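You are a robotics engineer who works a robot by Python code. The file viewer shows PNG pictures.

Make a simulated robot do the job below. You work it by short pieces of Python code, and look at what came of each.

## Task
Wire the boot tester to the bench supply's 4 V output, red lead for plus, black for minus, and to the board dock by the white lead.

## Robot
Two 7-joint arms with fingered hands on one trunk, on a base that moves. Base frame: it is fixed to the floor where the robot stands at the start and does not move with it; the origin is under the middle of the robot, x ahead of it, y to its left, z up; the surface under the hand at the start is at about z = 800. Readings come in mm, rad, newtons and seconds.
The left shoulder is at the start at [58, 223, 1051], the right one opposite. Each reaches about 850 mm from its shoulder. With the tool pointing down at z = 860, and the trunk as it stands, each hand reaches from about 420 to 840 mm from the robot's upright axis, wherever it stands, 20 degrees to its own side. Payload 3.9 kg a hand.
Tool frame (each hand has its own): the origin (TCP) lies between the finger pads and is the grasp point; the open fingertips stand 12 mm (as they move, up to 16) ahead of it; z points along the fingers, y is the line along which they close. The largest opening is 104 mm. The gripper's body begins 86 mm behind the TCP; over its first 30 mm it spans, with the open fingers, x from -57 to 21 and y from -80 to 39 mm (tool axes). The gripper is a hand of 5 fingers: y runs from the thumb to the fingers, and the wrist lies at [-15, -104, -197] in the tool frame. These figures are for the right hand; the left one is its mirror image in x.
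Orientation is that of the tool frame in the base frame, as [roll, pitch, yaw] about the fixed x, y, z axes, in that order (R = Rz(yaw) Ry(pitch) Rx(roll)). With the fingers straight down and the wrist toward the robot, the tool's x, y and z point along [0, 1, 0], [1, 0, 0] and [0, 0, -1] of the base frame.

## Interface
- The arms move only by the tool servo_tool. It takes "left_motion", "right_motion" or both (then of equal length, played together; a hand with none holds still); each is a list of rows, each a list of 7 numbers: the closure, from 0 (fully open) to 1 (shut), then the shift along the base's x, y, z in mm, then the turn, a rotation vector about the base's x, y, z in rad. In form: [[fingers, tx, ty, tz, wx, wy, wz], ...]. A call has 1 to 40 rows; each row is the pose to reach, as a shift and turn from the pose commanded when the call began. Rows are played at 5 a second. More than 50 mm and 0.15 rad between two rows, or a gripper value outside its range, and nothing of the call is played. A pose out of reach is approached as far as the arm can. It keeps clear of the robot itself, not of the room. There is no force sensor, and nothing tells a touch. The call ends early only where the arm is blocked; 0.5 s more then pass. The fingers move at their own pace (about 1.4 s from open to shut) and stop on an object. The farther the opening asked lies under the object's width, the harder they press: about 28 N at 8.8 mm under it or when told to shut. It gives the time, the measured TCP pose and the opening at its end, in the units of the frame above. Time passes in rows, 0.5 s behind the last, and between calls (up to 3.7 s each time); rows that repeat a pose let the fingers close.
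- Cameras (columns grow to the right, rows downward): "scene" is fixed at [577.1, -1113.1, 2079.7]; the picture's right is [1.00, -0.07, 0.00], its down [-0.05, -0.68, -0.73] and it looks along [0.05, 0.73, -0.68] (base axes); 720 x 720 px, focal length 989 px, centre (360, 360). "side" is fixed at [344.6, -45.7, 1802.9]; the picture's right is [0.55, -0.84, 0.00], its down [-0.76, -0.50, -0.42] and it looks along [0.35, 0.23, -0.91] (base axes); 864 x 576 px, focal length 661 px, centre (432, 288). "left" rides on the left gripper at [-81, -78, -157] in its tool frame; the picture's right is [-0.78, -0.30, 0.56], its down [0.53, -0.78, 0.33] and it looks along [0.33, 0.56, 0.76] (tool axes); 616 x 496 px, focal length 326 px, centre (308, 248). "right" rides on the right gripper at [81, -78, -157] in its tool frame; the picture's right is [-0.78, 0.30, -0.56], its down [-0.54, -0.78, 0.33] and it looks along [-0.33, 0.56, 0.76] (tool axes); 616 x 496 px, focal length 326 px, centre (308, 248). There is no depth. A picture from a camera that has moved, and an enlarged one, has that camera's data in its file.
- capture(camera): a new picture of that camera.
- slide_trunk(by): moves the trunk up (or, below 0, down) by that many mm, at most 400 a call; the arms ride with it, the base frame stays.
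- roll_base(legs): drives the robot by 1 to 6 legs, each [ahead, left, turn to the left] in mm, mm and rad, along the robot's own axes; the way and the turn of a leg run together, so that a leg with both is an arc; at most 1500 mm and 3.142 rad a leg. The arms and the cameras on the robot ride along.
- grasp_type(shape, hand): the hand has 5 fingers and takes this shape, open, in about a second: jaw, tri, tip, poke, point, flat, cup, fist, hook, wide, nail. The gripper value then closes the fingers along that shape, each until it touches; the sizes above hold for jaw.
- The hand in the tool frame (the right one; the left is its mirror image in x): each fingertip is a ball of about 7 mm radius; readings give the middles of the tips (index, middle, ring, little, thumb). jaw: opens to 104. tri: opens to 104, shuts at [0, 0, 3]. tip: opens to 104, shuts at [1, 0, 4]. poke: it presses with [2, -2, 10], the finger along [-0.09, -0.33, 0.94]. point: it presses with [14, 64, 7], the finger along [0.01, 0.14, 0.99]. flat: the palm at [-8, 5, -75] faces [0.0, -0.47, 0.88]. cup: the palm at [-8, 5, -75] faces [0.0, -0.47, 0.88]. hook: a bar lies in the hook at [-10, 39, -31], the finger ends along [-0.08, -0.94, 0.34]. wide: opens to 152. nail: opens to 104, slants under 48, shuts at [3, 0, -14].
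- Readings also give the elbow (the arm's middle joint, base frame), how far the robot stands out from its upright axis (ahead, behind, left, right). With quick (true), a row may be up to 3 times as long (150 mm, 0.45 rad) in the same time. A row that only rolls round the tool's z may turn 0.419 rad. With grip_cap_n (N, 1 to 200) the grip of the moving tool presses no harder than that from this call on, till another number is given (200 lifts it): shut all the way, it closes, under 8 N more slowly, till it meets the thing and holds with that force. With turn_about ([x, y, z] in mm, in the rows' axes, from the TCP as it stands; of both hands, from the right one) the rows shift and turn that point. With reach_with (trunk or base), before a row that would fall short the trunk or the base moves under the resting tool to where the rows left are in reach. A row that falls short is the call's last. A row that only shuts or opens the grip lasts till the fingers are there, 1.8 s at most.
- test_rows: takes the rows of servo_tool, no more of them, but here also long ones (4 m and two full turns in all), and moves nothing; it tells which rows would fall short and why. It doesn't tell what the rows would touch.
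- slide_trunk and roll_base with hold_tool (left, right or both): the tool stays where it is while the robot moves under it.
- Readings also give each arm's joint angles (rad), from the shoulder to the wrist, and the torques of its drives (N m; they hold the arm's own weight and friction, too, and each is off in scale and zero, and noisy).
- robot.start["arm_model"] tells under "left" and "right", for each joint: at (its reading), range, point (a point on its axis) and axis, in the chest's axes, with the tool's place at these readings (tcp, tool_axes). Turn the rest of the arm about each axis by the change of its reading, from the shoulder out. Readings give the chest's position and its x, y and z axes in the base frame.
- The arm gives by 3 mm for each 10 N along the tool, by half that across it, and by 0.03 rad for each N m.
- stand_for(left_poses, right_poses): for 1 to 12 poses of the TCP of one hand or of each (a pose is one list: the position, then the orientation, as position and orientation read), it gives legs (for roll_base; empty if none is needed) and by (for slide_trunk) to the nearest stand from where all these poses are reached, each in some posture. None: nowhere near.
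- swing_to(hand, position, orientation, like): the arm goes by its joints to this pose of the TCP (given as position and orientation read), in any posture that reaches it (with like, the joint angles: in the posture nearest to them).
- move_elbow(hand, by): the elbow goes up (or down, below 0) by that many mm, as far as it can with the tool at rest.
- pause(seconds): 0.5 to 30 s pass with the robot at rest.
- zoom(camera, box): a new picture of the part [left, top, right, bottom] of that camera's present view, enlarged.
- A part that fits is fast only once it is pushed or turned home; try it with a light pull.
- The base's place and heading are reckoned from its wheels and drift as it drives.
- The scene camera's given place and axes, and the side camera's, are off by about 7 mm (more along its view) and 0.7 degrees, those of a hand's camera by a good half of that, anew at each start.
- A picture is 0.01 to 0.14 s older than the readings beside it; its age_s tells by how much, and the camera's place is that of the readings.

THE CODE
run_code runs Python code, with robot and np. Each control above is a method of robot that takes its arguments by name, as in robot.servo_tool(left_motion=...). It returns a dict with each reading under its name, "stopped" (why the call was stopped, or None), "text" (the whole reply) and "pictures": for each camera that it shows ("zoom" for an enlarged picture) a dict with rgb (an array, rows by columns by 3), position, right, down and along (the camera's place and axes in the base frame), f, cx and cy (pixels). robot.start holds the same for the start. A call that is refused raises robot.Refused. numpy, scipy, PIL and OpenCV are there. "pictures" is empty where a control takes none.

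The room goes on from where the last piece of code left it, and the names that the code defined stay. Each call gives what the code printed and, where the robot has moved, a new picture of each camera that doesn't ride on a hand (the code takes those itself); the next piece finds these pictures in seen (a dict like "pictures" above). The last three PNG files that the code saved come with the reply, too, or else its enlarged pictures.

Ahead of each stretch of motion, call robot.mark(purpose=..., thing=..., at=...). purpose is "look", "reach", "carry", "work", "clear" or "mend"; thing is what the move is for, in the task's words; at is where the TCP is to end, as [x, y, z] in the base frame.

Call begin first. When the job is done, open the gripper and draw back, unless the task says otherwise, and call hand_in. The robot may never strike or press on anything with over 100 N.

Request:
begin()

```text
The code runs in /workdir/runs/start0.
t: 0.0
left_position: [495.9, 346.7, 1076.3]
left_orientation: [-3.138, 0.002, 1.57]
left_opening: 103.7
left_shape: jaw
left_fingertips: [[-5.8, 57.6, 3.0], [10.5, 59.2, 3.9], [28.2, 59.9, -0.2], [42.5, 56.4, -19.0], [-0.6, -58.4, 1.4]]
left_joint angles: [1.536, 0.922, -0.454, 1.801, 1.154, -2.012, 0.508]
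left_joint torques: [12.06, 1.08, 3.72, 1.21, -0.24, 0.56, -0.1]
left_elbow: [262.5, 478.1, 1027.6]
right_position: [577.4, -119.4, 1074.2]
right_orientation: [3.141, 0.0, 1.571]
right_opening: 103.5
right_shape: jaw
right_fingertips: [[5.9, 58.0, 2.7], [-11.1, 59.4, 3.6], [-28.0, 59.1, -0.2], [-42.3, 57.5, -18.9], [0.7, -58.6, 2.0]]
right_joint angles: [1.916, 0.49, -1.101, 1.555, -1.993, 1.78, -2.22]
right_joint torques: [16.51, -0.07, 9.6, -0.54, -0.54, -0.67, -0.21]
right_elbow: [348.3, -362.8, 1109.8]
trunk travel left (down, up): [-175.0, 216.0]
robot x, y, heading: [1.7, -2.4, 0.003]
stands out: [654.0, 423.0, 559.0, 439.0]
chest position: [21.3, 0.8, 1056.4]
chest axes: [[0.9856, -0.0002, -0.1688], [0.0, 1.0, -0.001], [0.1688, 0.001, 0.9856]]
at 0 s; pictures: scene, side
```

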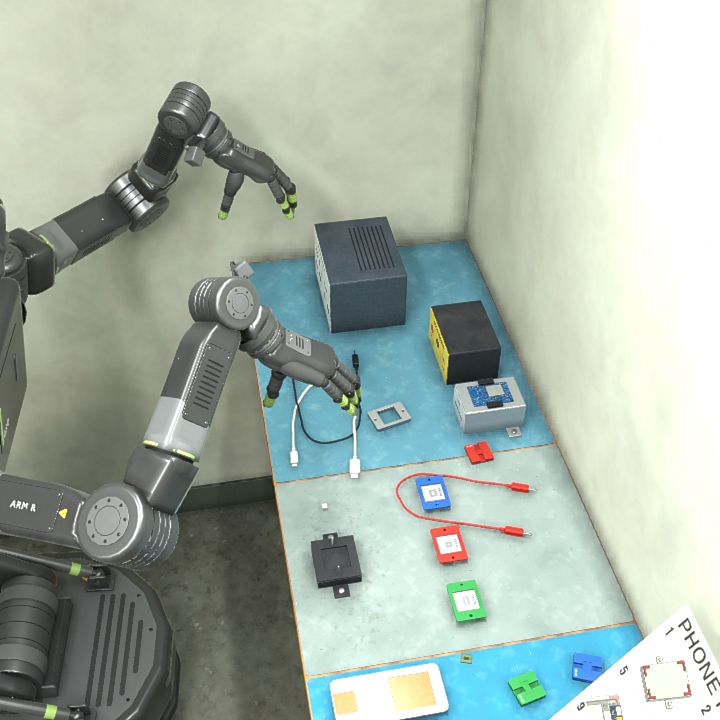

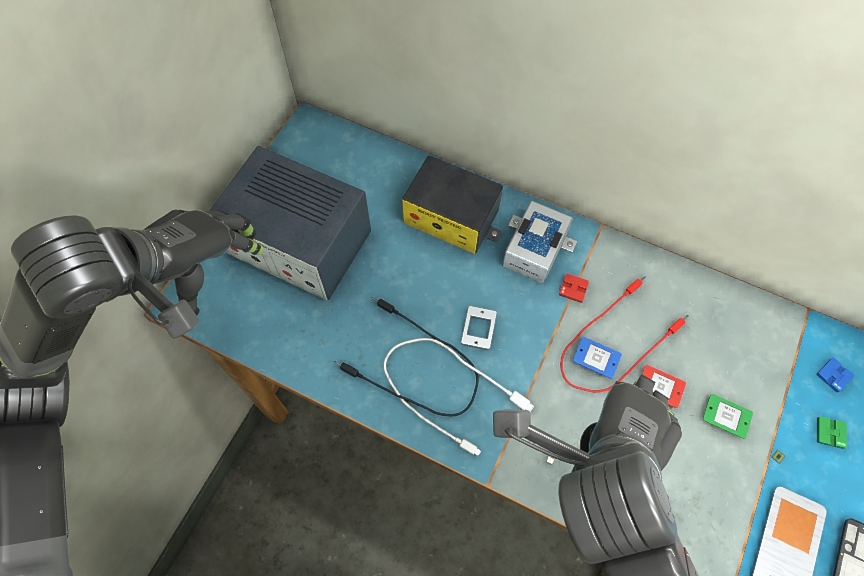

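```python
import json, os
from PIL import Image
print(os.getcwd())
print({k:v for k,v in robot.start.items() if k not in('pictures','text')})
def save(p,name):
    Image.fromarray(np.asarray(p['rgb']).astype(np.uint8)).save(name)
def meta(p): return {k:(np.round(v,4).tolist() if k!='rgb' else v.shape) for k,v in p.items()}
for c,p in robot.start['pictures'].items(): print(c,meta(p))
L0=robot.capture(camera='left')['pictures']['left']; save(L0,'L0.png'); print(meta(L0))
R0=robot.capture(camera='right')['pictures']['right']; save(R0,'R0.png');print(meta(R0))
z=robot.zoom(camera='side',box=[200,130,600,400])['pictures']['zoom']; save(z,'z0.png');print(meta(z))
```

```text
/workdir/runs/start0
{'stopped': None, 't': 0.0, 'left_position': [495.9, 346.7, 1076.3], 'left_orientation': [-3.138, 0.002, 1.57], 'left_opening': 103.7, 'left_shape': 'jaw', 'left_fingertips': [[-5.8, 57.6, 3.0], [10.5, 59.2, 3.9], [28.2, 59.9, -0.2], [42.5, 56.4, -19.0], [-0.6, -58.4, 1.4]], 'left_joint angles': [1.536, 0.922, -0.454, 1.801, 1.154, -2.012, 0.508], 'left_joint torques': [12.06, 1.08, 3.72, 1.21, -0.24, 0.56, -0.1], 'left_elbow': [262.5, 478.1, 1027.6], 'right_position': [577.4, -119.4, 1074.2], 'right_orientation': [3.141, 0.0, 1.571], 'right_opening': 103.5, 'right_shape': 'jaw', 'right_fingertips': [[5.9, 58.0, 2.7], [-11.1, 59.4, 3.6], [-28.0, 59.1, -0.2], [-42.3, 57.5, -18.9], [0.7, -58.6, 2.0]], 'right_joint angles': [1.916, 0.49, -1.101, 1.555, -1.993, 1.78, -2.22], 'right_joint torques': [16.51, -0.07, 9.6, -0.54, -0.54, -0.67, -0.21], 'right_elbow': [348.3, -362.8, 1109.8], 'trunk travel left (down, up)': [-175.0, 216.0], 'robot x, y, heading': [1.7, -2.4, 0.003], 'stands out': [654.0, 423.0, 559.0, 439.0], 'chest position': [21.3, 0.8, 1056.4], 'chest axes': [[0.9856, -0.0002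, -0.1688], [0.0, 1.0, -0.001], [0.1688, 0.001, 0.9856]], 'arm_model': {'left': {'at': [1.53676, 0.92118, -0.45361, 1.80083, 1.15401, -2.01219, 0.50789], 'range': [[-1.15192, 2.96706], [-0.40143, 2.56563], [-2.56563, 2.56563], [0.03491, 2.51327], [-2.86234, 2.86234], [-2.00713, 2.00713], [-3.00197, 3.00197]], 'point': [[37.5, 152.5, 0.5], [37.5, 222.0, 0.5], [96.9, 300.3, -1.3], [243.0, 477.6, 12.2], [278.7, 449.3, 99.9], [326.0, 358.8, 278.4], [366.1, 358.8, 240.7]], 'axis': [[0.0002, -1.0, -0.001], [0.0318, -0.0009, 0.9995], [-0.6044, -0.7964, 0.0185], [0.7016, -0.5431, -0.4613], [-0.2297, 0.4404, -0.8679], [-0.3328, -0.8736, -0.3552], [-0.7288, -0.0008, 0.6847]], 'slides': [False, False, False, False, False, False, False], 'tcp': [462.4, 343.9, 101.7], 'tool_axes': [[-0.0002, 1.0, 0.0009], [0.9854, 0.0001, 0.17], [0.17, 0.0009, -0.9854]]}, 'right': {'at': [1.91672, 0.49096, -1.10113, 1.55509, -1.99369, 1.78006, -2.22058], 'range': [[-1.15192, 2.96706], [-0.40143, 2.56563], [-2.56563, 2.56563], [0.03491, 2.51327], [-2.86234, 2.86234], [-2.00713, 2.00713], [-3.00197, 3.00197]], 'point': [[37.5, -154.6, 0.2], [37.5, -224.1, 0.1], [119.0, -270.4, 29.6], [313.9, -362.9, 109.9], [355.0, -297.2, 171.3], [407.1, -137.2, 289.4], [447.2, -137.1, 251.8]], 'axis': [[0.0002, -1.0, -0.001], [0.3412, 0.0009, -0.94], [0.829, -0.4717, 0.3004], [-0.5048, -0.3999, 0.765], [0.2537, 0.7783, 0.5743], [-0.5453, 0.6055, -0.5797], [0.7288, 0.0009, -0.6847]], 'slides': [False, False, False, False, False, False, False], 'tcp': [543.6, -122.0, 112.8], 'tool_axes': [[-0.0002, 1.0, 0.001], [0.9854, 0.0, 0.17], [0.17, 0.0011, -0.9854]]}}}
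scene {'position': [577.1, -1113.1, 2079.7], 'right': [0.9977, -0.068, 0.0], 'down': [-0.0464, -0.6812, -0.7306], 'along': [0.0497, 0.729, -0.6828], 'f': 989.1, 'cx': 360.0, 'cy': 360.0, 'age_s': 0.039, 'rgb': (720, 720, 3)}
right {'position': [500.3, -39.7, 1232.7], 'right': [0.2978, -0.7748, 0.5577], 'down': [-0.7758, -0.5368, -0.3316], 'along': [0.5564, -0.3339, -0.7609], 'f': 326.2, 'cx': 308.0, 'cy': 248.0, 'age_s': 0.041, 'rgb': (496, 616, 3)}
left {'position': [417.8, 264.9, 1234.6], 'right': [-0.2944, -0.7769, -0.5565], 'down': [-0.7773, 0.5334, -0.3335], 'along': [0.556, 0.3345, -0.761], 'f': 326.2, 'cx': 308.0, 'cy': 248.0, 'age_s': 0.037, 'rgb': (496, 616, 3)}
side {'position': [344.6, -45.7, 1802.9], 'right': [0.5482, -0.8363, 0.0], 'down': [-0.7589, -0.4974, -0.4204], 'along': [0.3516, 0.2304, -0.9074], 'f': 660.7, 'cx': 432.0, 'cy': 288.0, 'age_s': 0.029, 'rgb': (576, 864, 3)}
{'position': [417.8, 264.9, 1234.6], 'right': [-0.2944, -0.7769, -0.5565], 'down': [-0.7773, 0.5334, -0.3335], 'along': [0.556, 0.3345, -0.761], 'f': 326.2, 'cx': 308.0, 'cy': 248.0, 'age_s': 0.037, 'rgb': (496, 616, 3)}
{'position': [500.3, -39.7, 1232.7], 'right': [0.2978, -0.7748, 0.5577], 'down': [-0.7758, -0.5368, -0.3316], 'along': [0.5564, -0.3339, -0.7609], 'f': 326.2, 'cx': 308.0, 'cy': 248.0, 'age_s': 0.041, 'rgb': (496, 616, 3)}
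{'position': [344.6, -45.7, 1802.9], 'right': [0.5482, -0.8363, 0.0], 'down': [-0.7589, -0.4974, -0.4204], 'along': [0.3516, 0.2304, -0.9074], 'f': 1409.5, 'cx': 500.3, 'cy': 337.1, 'age_s': 0.029, 'rgb': (576, 864, 3)}
at 0 s; pictures: L0.png, R0.png, z0.png
```

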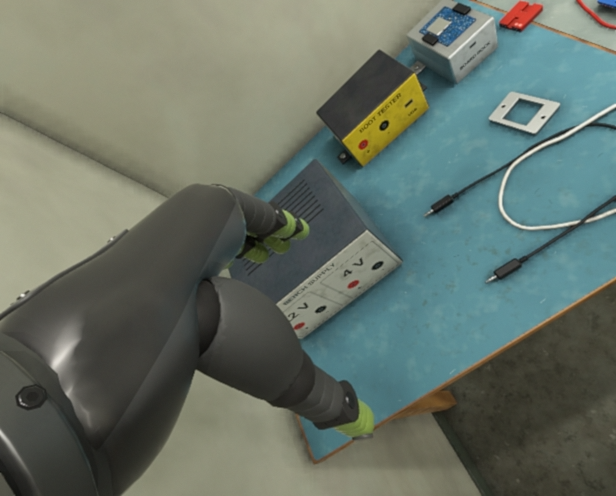

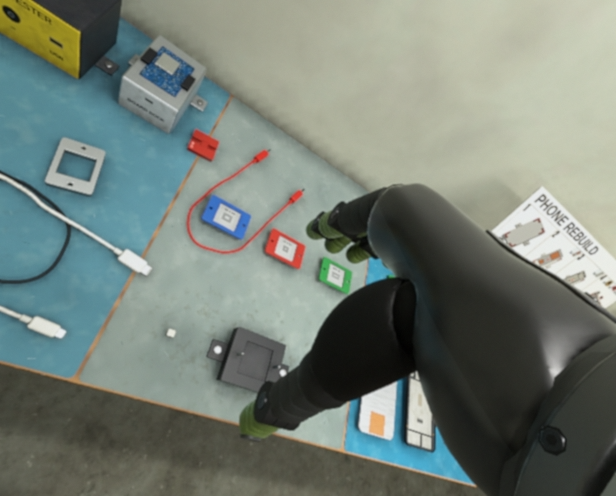

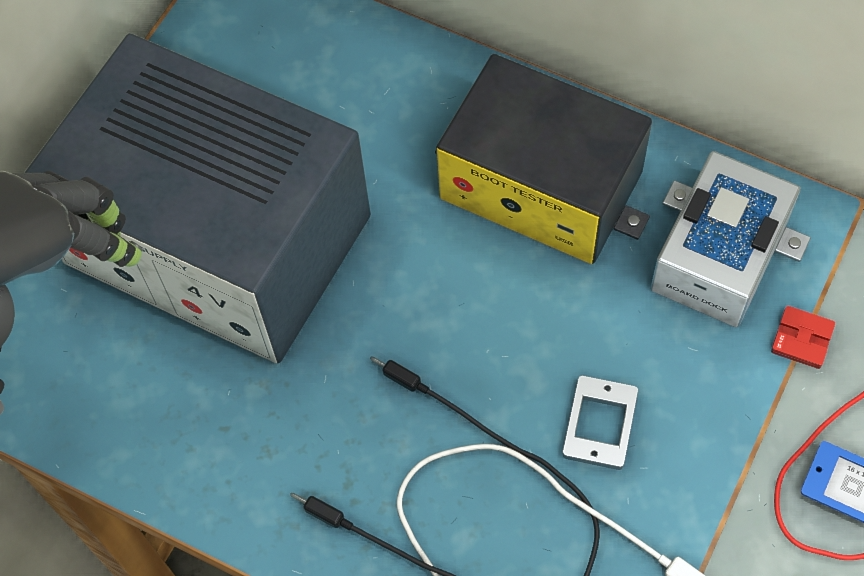

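```python
Z={}
def zm(cam,box,name):
    p=robot.zoom(camera=cam,box=box)['pictures']['zoom']; Z[name]=p; save(p,name+'.png'); print(name,meta(p)); return p
zm('side',[390,180,570,300],'z_t')
zm('side',[210,220,360,320],'z_s')
zm('side',[320,285,560,465],'z_c')
```

```text
z_t {'position': [344.6, -45.7, 1802.9], 'right': [0.5482, -0.8363, 0.0], 'down': [-0.7589, -0.4974, -0.4204], 'along': [0.3516, 0.2304, -0.9074], 'f': 3171.4, 'cx': 201.6, 'cy': 518.4, 'age_s': 0.029, 'rgb': (576, 864, 3)}
z_s {'position': [344.6, -45.7, 1802.9], 'right': [0.5482, -0.8363, 0.0], 'down': [-0.7589, -0.4974, -0.4204], 'along': [0.3516, 0.2304, -0.9074], 'f': 3805.7, 'cx': 1278.7, 'cy': 391.7, 'age_s': 0.029, 'rgb': (576, 864, 3)}
z_c {'position': [344.6, -45.7, 1802.9], 'right': [0.5482, -0.8363, 0.0], 'down': [-0.7589, -0.4974, -0.4204], 'along': [0.3516, 0.2304, -0.9074], 'f': 2114.3, 'cx': 406.4, 'cy': 9.6, 'age_s': 0.029, 'rgb': (576, 864, 3)}
at 0 s; pictures: z_t.png, z_s.png, z_c.png
```

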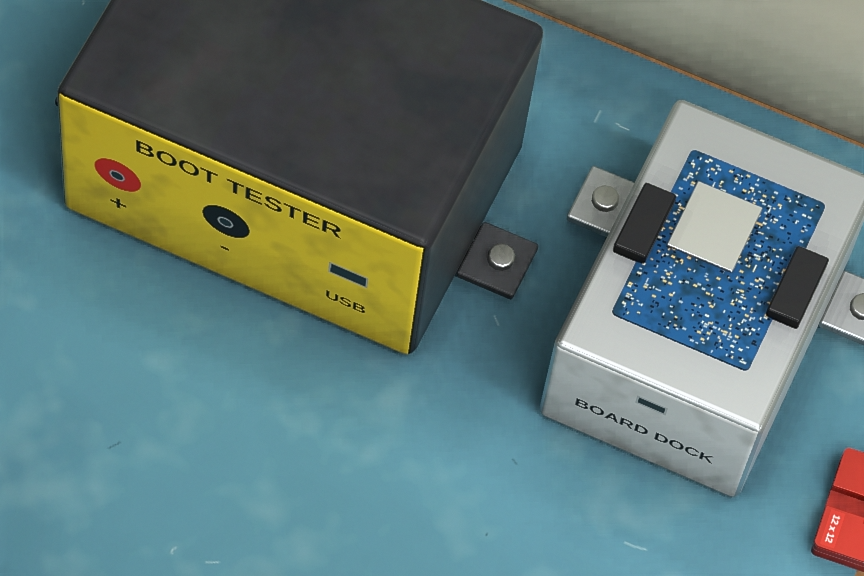

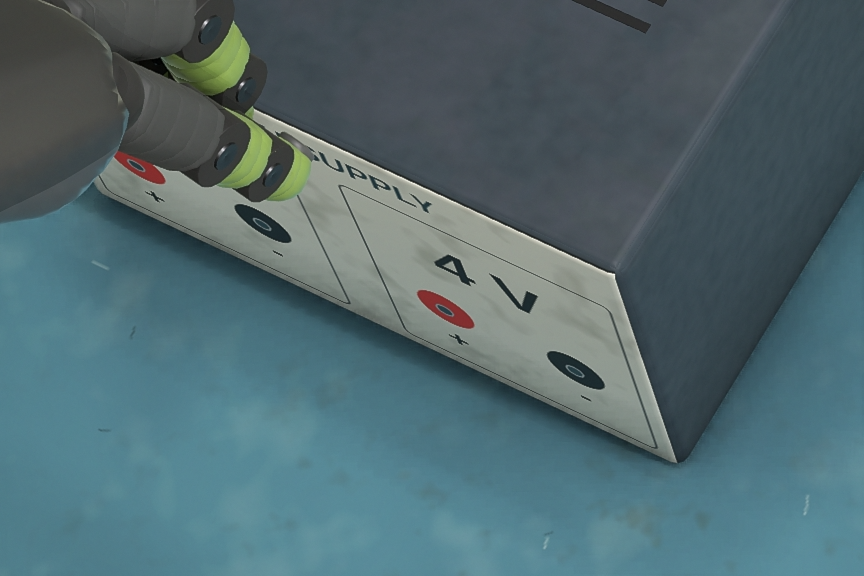

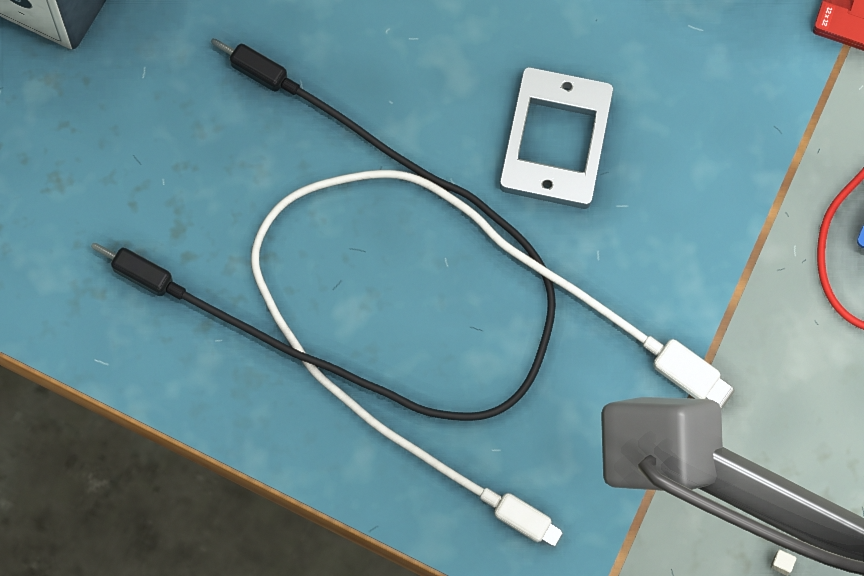

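```python
zm('side',[420,370,570,470],'z_w')
zm('side',[540,265,730,405],'z_r')
zm('scene',[260,330,440,510],'s_c')
```

```text
z_w {'position': [344.6, -45.7, 1802.9], 'right': [0.5482, -0.8363, 0.0], 'down': [-0.7589, -0.4974, -0.4204], 'along': [0.3516, 0.2304, -0.9074], 'f': 3805.7, 'cx': 69.1, 'cy': -472.3, 'age_s': 0.029, 'rgb': (576, 864, 3)}
z_r {'position': [344.6, -45.7, 1802.9], 'right': [0.5482, -0.8363, 0.0], 'down': [-0.7589, -0.4974, -0.4204], 'along': [0.3516, 0.2304, -0.9074], 'f': 2718.4, 'cx': -403.2, 'cy': 94.6, 'age_s': 0.029, 'rgb': (576, 864, 3)}
s_c {'position': [577.1, -1113.1, 2079.7], 'right': [0.9977, -0.068, 0.0], 'down': [-0.0464, -0.6812, -0.7306], 'along': [0.0497, 0.729, -0.6828], 'f': 3956.4, 'cx': 400.0, 'cy': 120.0, 'age_s': 0.039, 'rgb': (720, 720, 3)}
at 0 s; pictures: z_w.png, z_r.png, s_c.png
```

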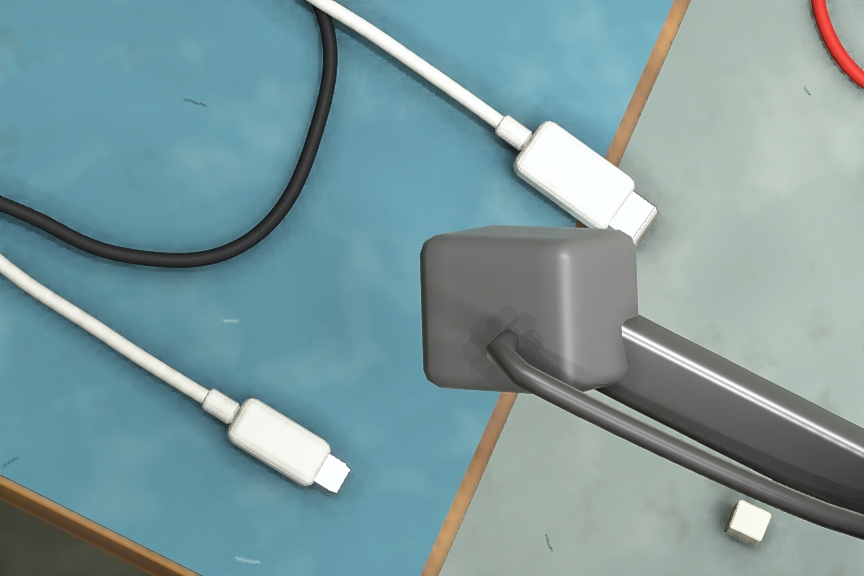

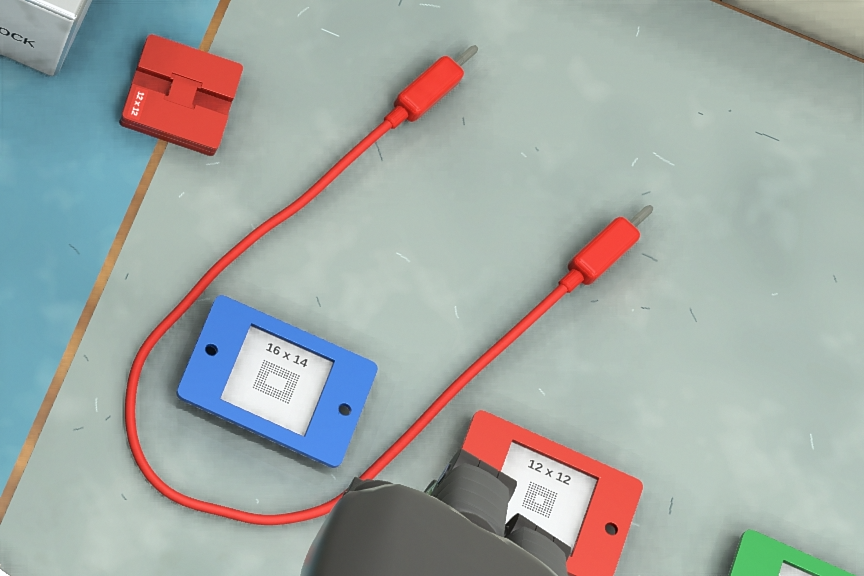

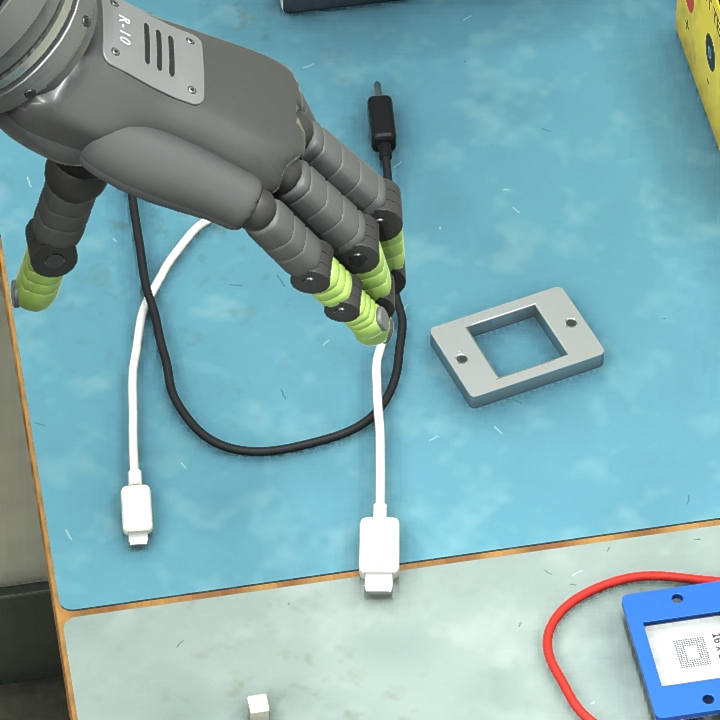

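```python
def ray(p,u,v):
    d=np.array(p['along'])+(u-p['cx'])/p['f']*np.array(p['right'])+(v-p['cy'])/p['f']*np.array(p['down'])
    return np.array(p['position'],float),d/np.linalg.norm(d)
def proj(p,X):
    d=np.array(X,float)-np.array(p['position']); z=d@np.array(p['along'])
    return np.array([p['cx']+p['f']*(d@np.array(p['right']))/z,p['cy']+p['f']*(d@np.array(p['down']))/z])
def onz(p,u,v,z):
    o,d=ray(p,u,v); return o+d*(z-o[2])/d[2]
def tri(obs):
    A=np.zeros((3,3));b=np.zeros(3);rs=[]
    for p,u,v in obs:
        o,d=ray(p,u,v);M=np.eye(3)-np.outer(d,d);A+=M;b+=M@o;rs.append((o,M))
    X=np.linalg.solve(A,b); return X,[round(float(np.linalg.norm(M@(X-o))),1) for o,M in rs]
np.set_printoptions(precision=2,suppress=True,linewidth=160)
zm('left',[310,10,510,171],'l_t')
zm('left',[270,215,420,336],'l_s')
zm('scene',[415,290,535,450],'s_t')
```

```text
l_t {'position': [417.8, 264.9, 1234.6], 'right': [-0.2944, -0.7769, -0.5565], 'down': [-0.7773, 0.5334, -0.3335], 'along': [0.556, 0.3345, -0.761], 'f': 1004.6, 'cx': -6.2, 'cy': 733.1, 'age_s': 0.037, 'rgb': (496, 616, 3)}
l_s {'position': [417.8, 264.9, 1234.6], 'right': [-0.2944, -0.7769, -0.5565], 'down': [-0.7773, 0.5334, -0.3335], 'along': [0.556, 0.3345, -0.761], 'f': 1337.1, 'cx': 156.3, 'cy': 135.3, 'age_s': 0.037, 'rgb': (496, 616, 3)}
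s_t {'position': [577.1, -1113.1, 2079.7], 'right': [0.9977, -0.068, 0.0], 'down': [-0.0464, -0.6812, -0.7306], 'along': [0.0497, 0.729, -0.6828], 'f': 4450.9, 'cx': -157.5, 'cy': 315.0, 'age_s': 0.039, 'rgb': (720, 720, 3)}
at 0 s; pictures: l_t.png, l_s.png, s_t.png
```

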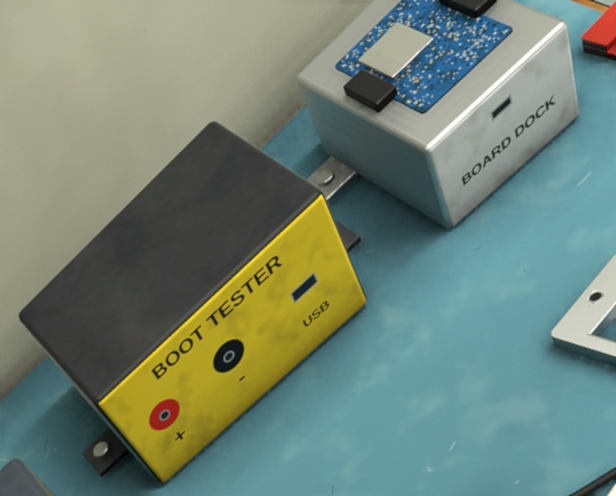

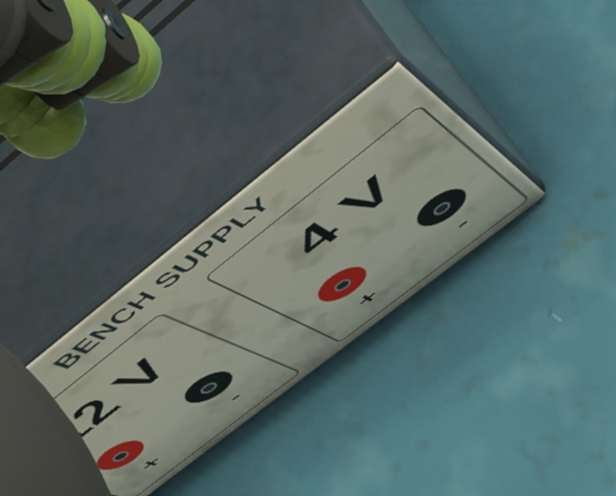

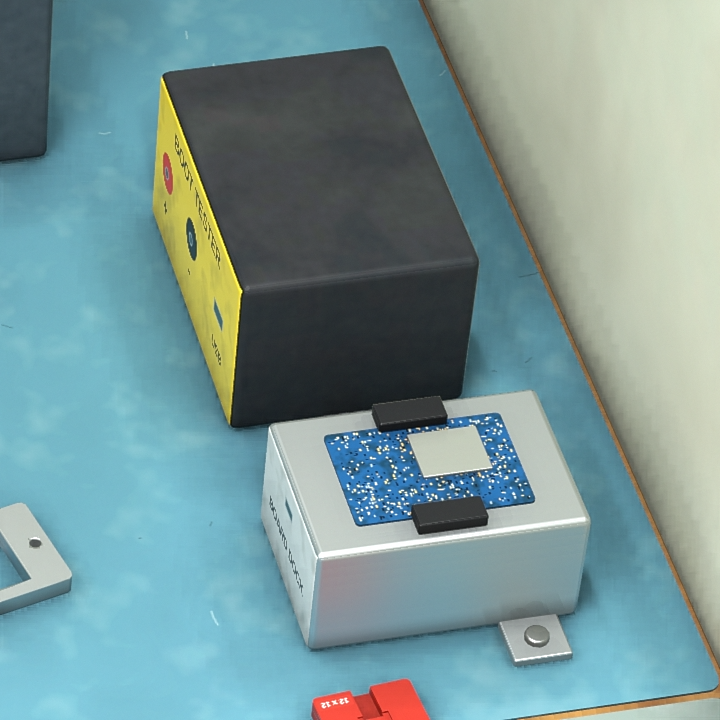

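```python
zm('right',[0,0,220,177],'r_t')
zm('right',[0,210,170,347],'r_w')
zm('scene',[295,210,425,340],'s_s')
```

```text
r_t {'position': [500.3, -39.7, 1232.7], 'right': [0.2978, -0.7748, 0.5577], 'down': [-0.7758, -0.5368, -0.3316], 'along': [0.5564, -0.3339, -0.7609], 'f': 913.3, 'cx': 862.4, 'cy': 694.4, 'age_s': 0.041, 'rgb': (496, 616, 3)}
r_w {'position': [500.3, -39.7, 1232.7], 'right': [0.2978, -0.7748, 0.5577], 'down': [-0.7758, -0.5368, -0.3316], 'along': [0.5564, -0.3339, -0.7609], 'f': 1180.9, 'cx': 1115.1, 'cy': 137.6, 'age_s': 0.041, 'rgb': (496, 616, 3)}
s_s {'position': [577.1, -1113.1, 2079.7], 'right': [0.9977, -0.068, 0.0], 'down': [-0.0464, -0.6812, -0.7306], 'along': [0.0497, 0.729, -0.6828], 'f': 5478.0, 'cx': 360.0, 'cy': 830.8, 'age_s': 0.039, 'rgb': (720, 720, 3)}
at 0 s; pictures: r_t.png, r_w.png, s_s.png
```

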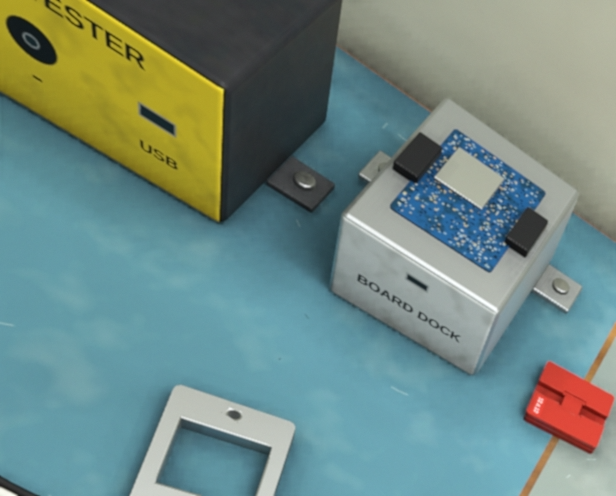

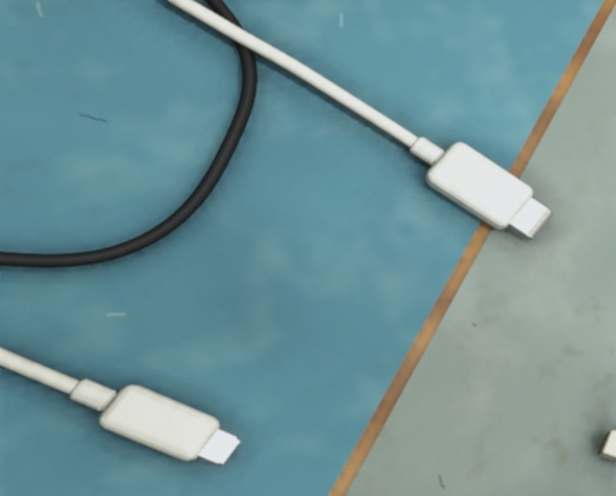

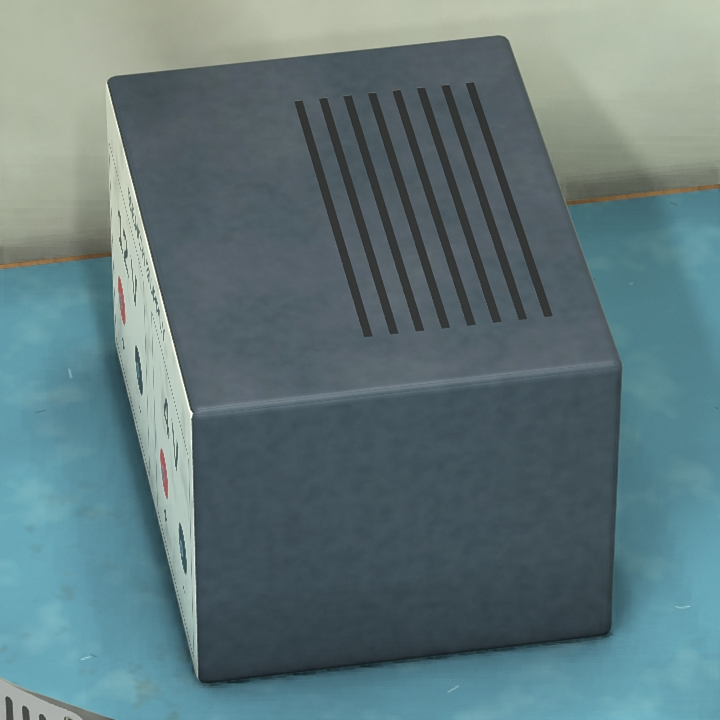

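```python
from scipy.optimize import least_squares
from scipy.spatial.transform import Rotation as Rot
Z['z0']=z; Z['L0']=L0; Z['R0']=R0
camof=lambda n:{'z':'side','s':'scene','l':'left','r':'right','L':'left','R':'right'}[n[0]]
OBS={
'T+':[('z_t',117.5,175.5),('l_t',164.5,414.5),('s_t',167,173.5)],
'T-':[('z_t',226,222),('l_t',228.5,355.5),('s_t',191,239.5),('r_t',31,40.5)],
'TU':[('z_t',348,275),('l_t',304,288),('s_t',218,316),('r_t',157,119.5)],
'DU':[('z_t',651,405.5),('l_t',501,107.5),('s_t',288.5,510),('r_t',417,282)],
'S+':[('z_s',445.5,309.5),('l_s',342.5,285.5),('s_s',164,473)],
'S-':[('z_s',575.5,370.5),('l_s',441.5,208),('s_s',182.5,548)],
'12+':[('z_s',137,165),('l_s',121,455.5),('s_s',121.5,300)],
'12-':[('z_s',262.5,223.5),('l_s',208.5,387),('s_s',139,371)],
'Sfrt':[('z_s',614,273),('l_s',398,62),('s_s',192,414)],
'Sfrb':[('z_s',678,462),('l_s',545,192),('s_s',199,680)],
'Tfrt':[('z_t',423,247),('l_t',322,195),('s_t',242,291),('r_t',222,88)],
'Tfrb':[('z_t',409,353),('l_t',366,301),('s_t',231,425),('r_t',220,221)],
'Tflt':[('z_t',60,94),('l_t',99,405),('s_t',162,75)],
'Tb':[('z_t',502,256),('r_t',305,180)],
'Dbr':[('s_t',537,635),('r_t',561,286),('z0',795,242)],
'Fh':[('z_c',567,86),('r_t',234,414),('s_c',571,323),('l_t',596,297)],
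'wC':[('z_w',343,478),('s_c',139,544),('r_w',231,450)],
'cube':[('z_w',749,521),('s_c',258,704)],
'b1tip':[('z_c',213,42),('s_c',377,82),('L0',425.5,215)],
'Dfrt':[('z_t',760,431),('s_t',316,558),('r_t',497,312)],
'Dflt':[('z_t',557,345),('s_t',269,426),('r_t',342,217),('l_t',429,151)],
}
cams=['side','scene','left','right']
def adj(p,c):
    R=Rot.from_rotvec(c[3:]).as_matrix(); q=dict(p)
    q['position']=np.array(p['position'])+c[:3]
    for k in('right','down','along'): q[k]=R@np.array(p[k])
    return q
names=list(OBS)
X0=np.array([tri([(Z[n],u,v) for n,u,v in OBS[k]])[0] for k in names])
sig={'side':(5,.008),'scene':(5,.008),'left':(2.5,.004),'right':(2.5,.004)}
def res(x):
    C=x[:24].reshape(4,6);X=x[24:].reshape(-1,3);r=[]
    for i,c in enumerate(cams): r+=list(C[i,:3]/sig[c][0])+list(C[i,3:]/sig[c][1])
    for k,P in zip(names,X):
        for n,u,v in OBS[k]:
            r+=list((proj(adj(Z[n],C[cams.index(camof(n))]),P)-[u,v])/1.0)
    return np.array(r)
s=least_squares(res,np.r_[np.zeros(24),X0.ravel()],loss='soft_l1',x_scale='jac')
C=s.x[:24].reshape(4,6);PT=dict(zip(names,s.x[24:].reshape(-1,3)))
print(np.c_[C[:,:3],C[:,3:]*57.3]); print(np.std(s.fun[24:]))
for k,x0 in zip(names,X0): print(k,PT[k],x0)
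CC=dict(zip(cams,C))
A=lambda n:adj(Z[n],CC[camof(n)])
```

```text
[[-2.42 -1.18 -8.63 -0.27 -0.21 -0.32]
 [ 2.88  2.19  2.62 -0.09 -0.02  0.15]
 [ 0.51  2.52  1.    0.18  0.03 -0.38]
 [-0.6  -3.28 -0.43  0.03  0.01  0.22]]
0.38178424124818905
T+ [808.66 283.19 846.13] [809.33 287.17 844.88]
T- [813.69 241.67 845.95] [814.74 244.97 845.24]
TU [819.14 195.5  845.52] [820.03 198.56 845.08]
DU [832.28  83.92 845.69] [833.04  86.7  845.64]
S+ [609.48 394.66 846.07] [609.45 399.09 843.79]
S- [614.31 353.06 846.21] [614.09 356.6  845.08]
12+ [597.8  495.19 846.56] [598.59 503.54 840.05]
12- [602.9  454.11 845.83] [603.31 460.44 841.33]
Sfrt [618.34 327.45 926.66] [618.3 330.8 925.8]
Sfrb [618.37 327.5  807.32] [617.93 330.56 806.83]
Tfrt [823.37 171.16 881.6 ] [824.22 174.07 881.22]
Tfrb [823.56 170.86 806.88] [824.31 173.84 806.54]
Tflt [807.31 305.12 881.29] [808.16 309.4  879.76]
Tb [873.7  162.72 809.67] [884.73 173.35 796.63]
Dbr [926.61  44.98 809.69] [930.44  50.56 804.78]
Fh [736.59 104.92 811.74] [736.86 107.51 812.21]
wC [542.55  -7.7  807.08] [543.31  -2.27 800.18]
cube [ 588.85 -100.09  811.4 ] [590.02 -94.1  803.57]
b1tip [659.54 268.45 811.86] [658.99 270.73 812.4 ]
Dfrt [837.38  47.45 856.99] [840.76  53.01 852.19]
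Dflt [829.   120.06 855.95] [829.73 122.92 855.7 ]
at 0 s; pictures: none, as the robot has not moved
```

```python
def crop_up(p,box,k):
    im=Image.fromarray(np.asarray(p['rgb']).astype(np.uint8)).crop(box); return im.resize((im.width*k,im.height*k),Image.BICUBIC)
def zq(cam,c,w,name):
    asp={'side':576/864,'scene':1,'left':496/616,'right':496/616}[cam]
    box=[c[0]-w/2,c[1]-w*asp/2,c[0]+w/2,c[1]+w*asp/2]
    p=robot.zoom(camera=cam,box=[float(b) for b in box])['pictures']['zoom']; Z[name]=p; return p
zq('side',(365,337),144,'z_b'); save(Z['z_b'],'a.png')
zq('scene',(515,510),120,'s_r'); save(Z['s_r'],'b.png')
zq('left',(470,240),120,'l_b'); save(Z['l_b'],'c.png')
```

```text
at 0 s; pictures: a.png, b.png, c.png
```

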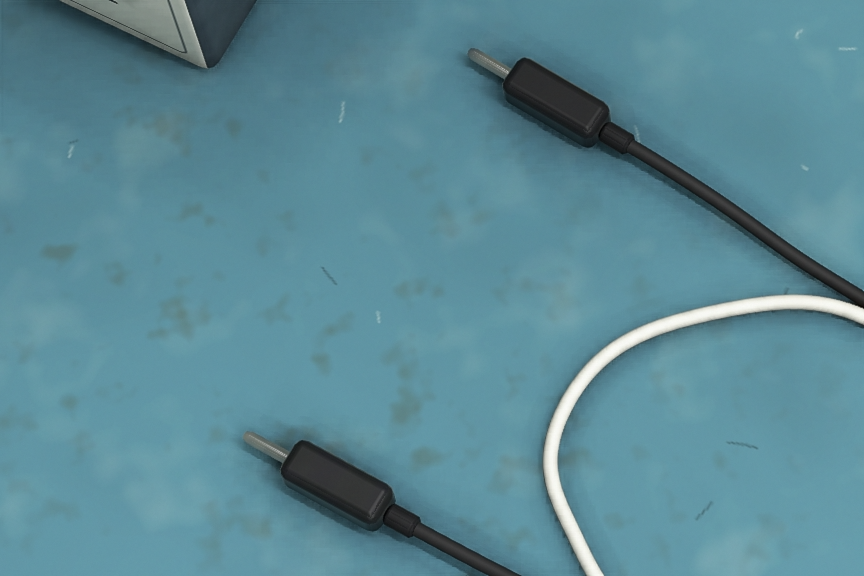

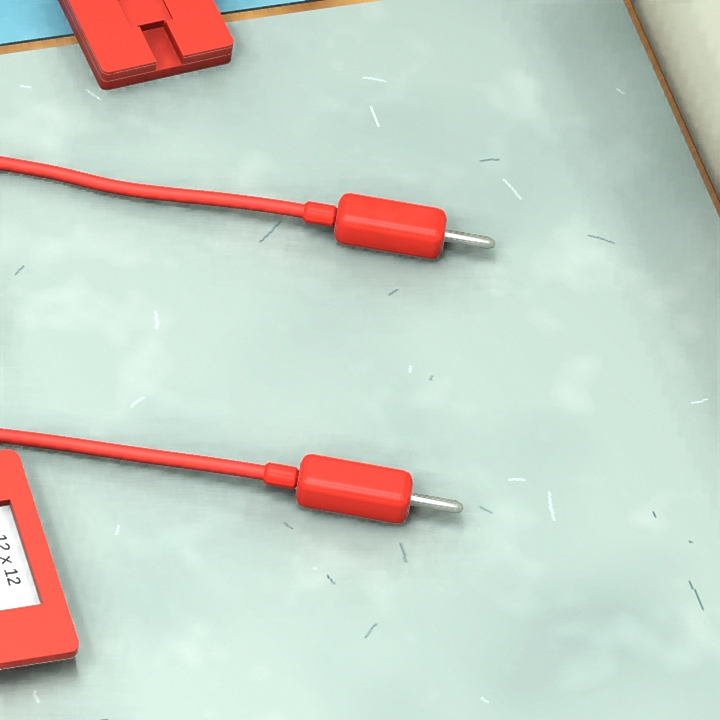

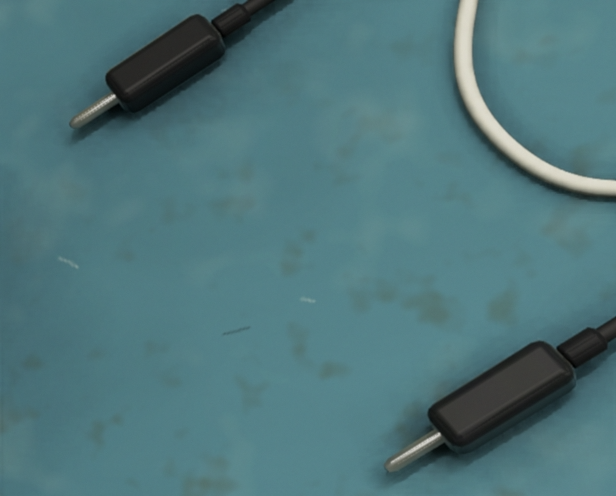

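```python
def T(*o): 
    X,e=tri([(A(n),u,v) for n,u,v in o]); return X,e
PL={}
PL['b1']=(T(('z_b',469,52),('l_b',70,125)),T(('z_b',629,145),('l_b',246,11)))
PL['b2']=(T(('z_b',245,436),('l_b',386,468)),T(('z_b',415,527),('l_b',601,337)))
PL['r1']=(T(('z_r',476,47),('s_r',495,243)),T(('z_r',389,122),('s_r',304,210)))
PL['r2']=(T(('z_r',651,207),('s_r',463,508)),T(('z_r',563,287),('s_r',265,472)))
PL['wC']=(T(('z_w',343,478),('s_c',139,544),('r_w',231,450)),T(('z_w',206,398),('s_c',135,470),('r_w',75,387)))
PL['wA']=(T(('s_c',378,591),('r_w',541,222),('z_w',647,226)),T(('z_w',500,123),('s_c',380,503),('r_w',414,143)))
for k,(a,b) in PL.items():
    d=a[0]-b[0]; print(k,a,b,np.linalg.norm(d),np.degrees(np.arctan2(d[1],d[0])))
def path(n,pts,z=808):
    P=np.array([onz(A(n),u,v,z) for u,v in pts]); return P,np.linalg.norm(np.diff(P,axis=0),axis=1).sum()
Pb,lb=path('z_c',[(297,90),(350,124),(410,166),(470,195),(525,245),(550,290),(543,350),(515,400),(470,417),(420,407),(370,385),(300,355),(240,325),(183,293)])
Pw,lw=path('z_c',[(648,342),(590,300),(540,268),(495,237),(460,203),(410,177),(360,176),(300,192),(265,225),(256,265),(272,310),(300,355),(350,402),(410,448),(483,493)])
Pr,lr=path('z_r',[(389,122),(340,167),(290,210),(230,255),(180,310),(140,360),(130,420),(150,475),(200,507),(270,520),(330,507),(375,468),(440,402),(500,345),(563,287)])
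print(lb,lw,lr)
# top view
import cv2
def topview(p,z=806,x0=450,x1=1000,y0=-250,y1=580,k=1.2):
    ys=np.arange(y1,y0,-1/k); xs=np.arange(x1,x0,-1/k)
    Y,X=np.meshgrid(ys,xs); D=np.stack([X,Y,np.full_like(X,z)],-1)-np.array(p['position'])
    zz=D@np.array(p['along']); u=p['cx']+p['f']*(D@np.array(p['right']))/zz; v=p['cy']+p['f']*(D@np.array(p['down']))/zz
    im=cv2.remap(np.asarray(p['rgb']).astype(np.uint8),(u-.5).astype(np.float32),(v-.5).astype(np.float32),cv2.INTER_CUBIC)
    for y in range(int(np.ceil(y0/100)*100),y1,100):
        c=int((y1-y)*k); cv2.line(im,(c,0),(c,im.shape[0]),(255,255,0),1); cv2.putText(im,str(y),(c+2,12),0,.4,(255,255,0))
    for x in range(int(np.ceil(x0/100)*100),x1,100):
        c=int((x1-x)*k); cv2.line(im,(0,c),(im.shape[1],c),(255,255,0),1); cv2.putText(im,str(x),(2,c-2),0,.4,(255,255,0))
    return im
Z['z_all']=robot.zoom(camera='side',box=[180,130,760,517])['pictures']['zoom']
Image.fromarray(topview(A('z_all'))).save('top.png')
for nm,n,pts in [('wC body','z_w',[(249,398),(331,447),(307,488),(228,436)]),('wC tip','z_w',[(330,454),(350,464),(337,493),(315,482)]),('wA body','r_w',[(458,141),(535,189),(502,230),(426,180)]),('wA tip','r_w',[(531,197),(550,209),(531,237),(510,225)]),('b2','z_b',[(300,438),(397,490),(378,525),(280,471)])]:
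    P=np.array([onz(A(n),u,v,812) for u,v in pts]); print(nm,np.linalg.norm(P-np.roll(P,1,0),axis=1),P.mean(0))
```

```text
b1 (array([660.09, 270.06, 810.46]), [0.4, 0.4]) (array([660.81, 218.02, 810.36]), [0.1, 0.1]) 52.03656345779389 90.79257877525696
b2 (array([539.1 , 256.04, 809.37]), [0.3, 0.3]) (array([542.4 , 204.16, 811.06]), [0.2, 0.2]) 52.010154094812435 93.63782216000541
r1 (array([940.66, -89.17, 809.5 ]), [0.4, 0.4]) (array([890.51, -74.43, 810.19]), [0.0, 0.0]) 52.275550270799776 -16.375231936026914
r2 (array([ 914.76, -176.94,  808.99]), [0.4, 0.4]) (array([ 864.67, -161.92,  809.17]), [0.3, 0.3]) 52.29561438700251 -16.688627333967418
wC (array([542.48,  -7.74, 807.24]), [0.1, 0.2, 0.1]) (array([540.98,  32.61, 808.75]), [0.5, 0.4, 0.1]) 40.40755125330519 -87.87358051789086
wA (array([642.05, -40.84, 808.48]), [0.6, 0.6, 0.2]) (array([644.81,   5.52, 810.31]), [0.3, 0.5, 0.2]) 46.47764128293687 -93.39703585407847
398.76541109324165 401.97179943453153 399.89603866248495
wC body [11.2  24.2  12.19 23.84] [540.45  10.56 812.  ]
wC tip [8.14 5.64 8.12 6.18] [541.3  -5.2 812. ]
wA body [16.51 28.2  17.58 27.7 ] [642.52 -18.48 812.  ]
wA tip [11.75  7.15 11.48  7.54] [641.22 -36.87 812.  ]
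b2 [10.09 29.35 10.38 29.75] [541.69 227.66 812.  ]
at 0 s; pictures: top.png
```

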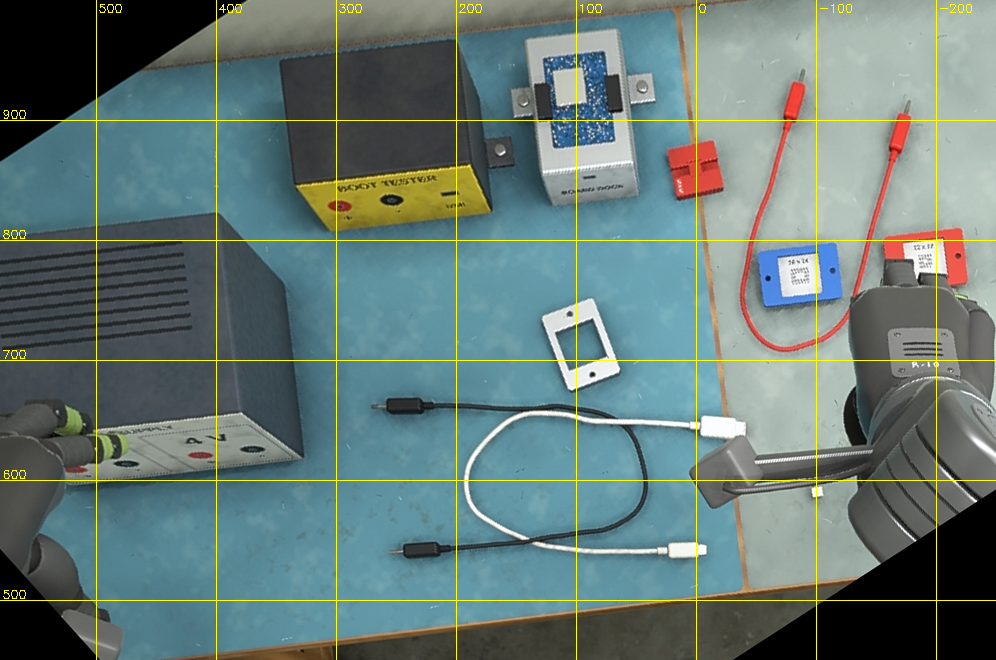

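```python
Z['s0']=robot.start['pictures']['scene']; Z['zs0']=robot.start['pictures']['side']
TH=np.radians(6.7); RT=Rot.from_euler('z',TH).as_matrix()
toT=lambda X:RT.T@np.array(X,float); frT=lambda X:RT@np.array(X,float)
print('far-left corner',toT(T(('s0',468,240),('zs0',298,102))[0]))
print('near-left corner',toT(T(('zs0',146,314),('L0',314,462))[0]))
for px in [(250,263),(276,483),(303,678)]: print(toT(onz(A('s0'),*px,805)))
print('leg foot',toT(onz(A('zs0'),282,420,0)),toT(onz(A('zs0'),255,405,0)),'skirting',toT(onz(A('s0'),200,514,0)),toT(onz(A('s0'),270,505,0)))
for z_ in (200,300,400): print('base front',z_,toT(onz(A('s0'),178,660,z_)))
for k in PT: print(k,toT(PT[k]))
print('supply back',toT(onz(A('s_s'),621,366,926)),toT(onz(A('s_s'),108,79,926)))
def Rtool(hand,yaw,tilt,pitch=0.0):
    # plug direction at yaw (base), pitched up by pitch; hand leaned back from the plug by tilt
    d=np.array([np.cos(yaw),np.sin(yaw),0]);up=np.array([0,0,1.]);t=tilt+pitch
    f=d*np.cos(t)+up*np.sin(t); z=d*np.sin(t)-up*np.cos(t)
    x=f if hand=='right' else -f
    return np.c_[x,np.cross(z,x),z]
rpy=lambda R:Rot.from_matrix(R).as_euler('xyz')
pose=lambda p,R:[float(v) for v in np.r_[p,rpy(R)]]
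D=np.radians
tl=D(30)
Ps={'r1':pose([908,-80,812],Rtool('left',D(-16.4),tl)),'S+':pose([588,392,846],Rtool('left',TH,tl)),'T+':pose([788,281,846],Rtool('left',TH,tl)),
'DU':pose([812,82,846],Rtool('left',TH,tl)),'wC':pose([541,14,812],Rtool('left',D(-88),tl)),'wA':pose([643,-14,812],Rtool('left',D(-93),tl)),
'b1':pose([660,236,812],Rtool('left',D(91),tl)),'b2':pose([541,222,812],Rtool('left',D(93.6),tl))}
print(robot.stand_for(left_poses=list(Ps.values()))['text'])
print(robot.stand_for(left_poses=[Ps[k] for k in('r1','S+','T+')])['text'])
zm('scene',[0,400,320,720],'s_base')
```

```text
far-left corner [999.15 522.65 786.73]
near-left corner [497.62 490.96 827.49]
[520.3  505.33 805.  ]
[ 502.11 -100.36  805.  ]
[ 496.83 -459.3   805.  ]
leg foot [546.25 463.36   0.  ] [548.98 552.15   0.  ] skirting [327.2 505.6   0. ] [512.41 502.07   0.  ]
base front 200 [268.05 -33.8  200.  ]
base front 300 [277.52 -94.21 300.  ]
base front 400 [ 287.   -154.63  400.  ]
T+ [836.18 186.91 846.13]
T- [836.33 145.09 845.95]
TU [836.36  98.6  845.52]
DU [836.39 -13.76 845.69]
S+ [651.37 320.86 846.07]
S- [651.31 278.98 846.21]
12+ [651.49 422.06 846.56]
12- [651.76 380.67 845.83]
Sfrt [652.33 253.07 926.66]
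Sfrb [652.36 253.12 807.32]
Tfrt [837.71  73.92 881.6 ]
Tfrb [837.87  73.6  806.88]
Tflt [837.39 208.85 881.29]
Tb [886.72  59.68 809.67]
Dbr [925.53 -63.43 809.69]
Fh [743.8   18.27 811.74]
wC [537.94 -70.95 807.08]
cube [ 573.15 -168.11  811.4 ]
b1tip [686.36 189.67 811.86]
Dfrt [837.2  -50.57 856.99]
Dflt [837.35  22.52 855.95]
supply back [799.69 253.1  926.  ] [653.2  449.67 926.  ]
legs: [[300.0, -225.0, 0.0]]
by: 100.0
legs: [[225.0, -150.0, 0.0]]
by: -100.0
s_base {'position': [577.1, -1113.1, 2079.7], 'right': [0.9977, -0.068, 0.0], 'down': [-0.0464, -0.6812, -0.7306], 'along': [0.0497, 0.729, -0.6828], 'f': 2225.5, 'cx': 810.0, 'cy': -90.0, 'age_s': 0.039, 'rgb': (720, 720, 3)}
at 0 s; pictures: scene, side, s_base.png
```

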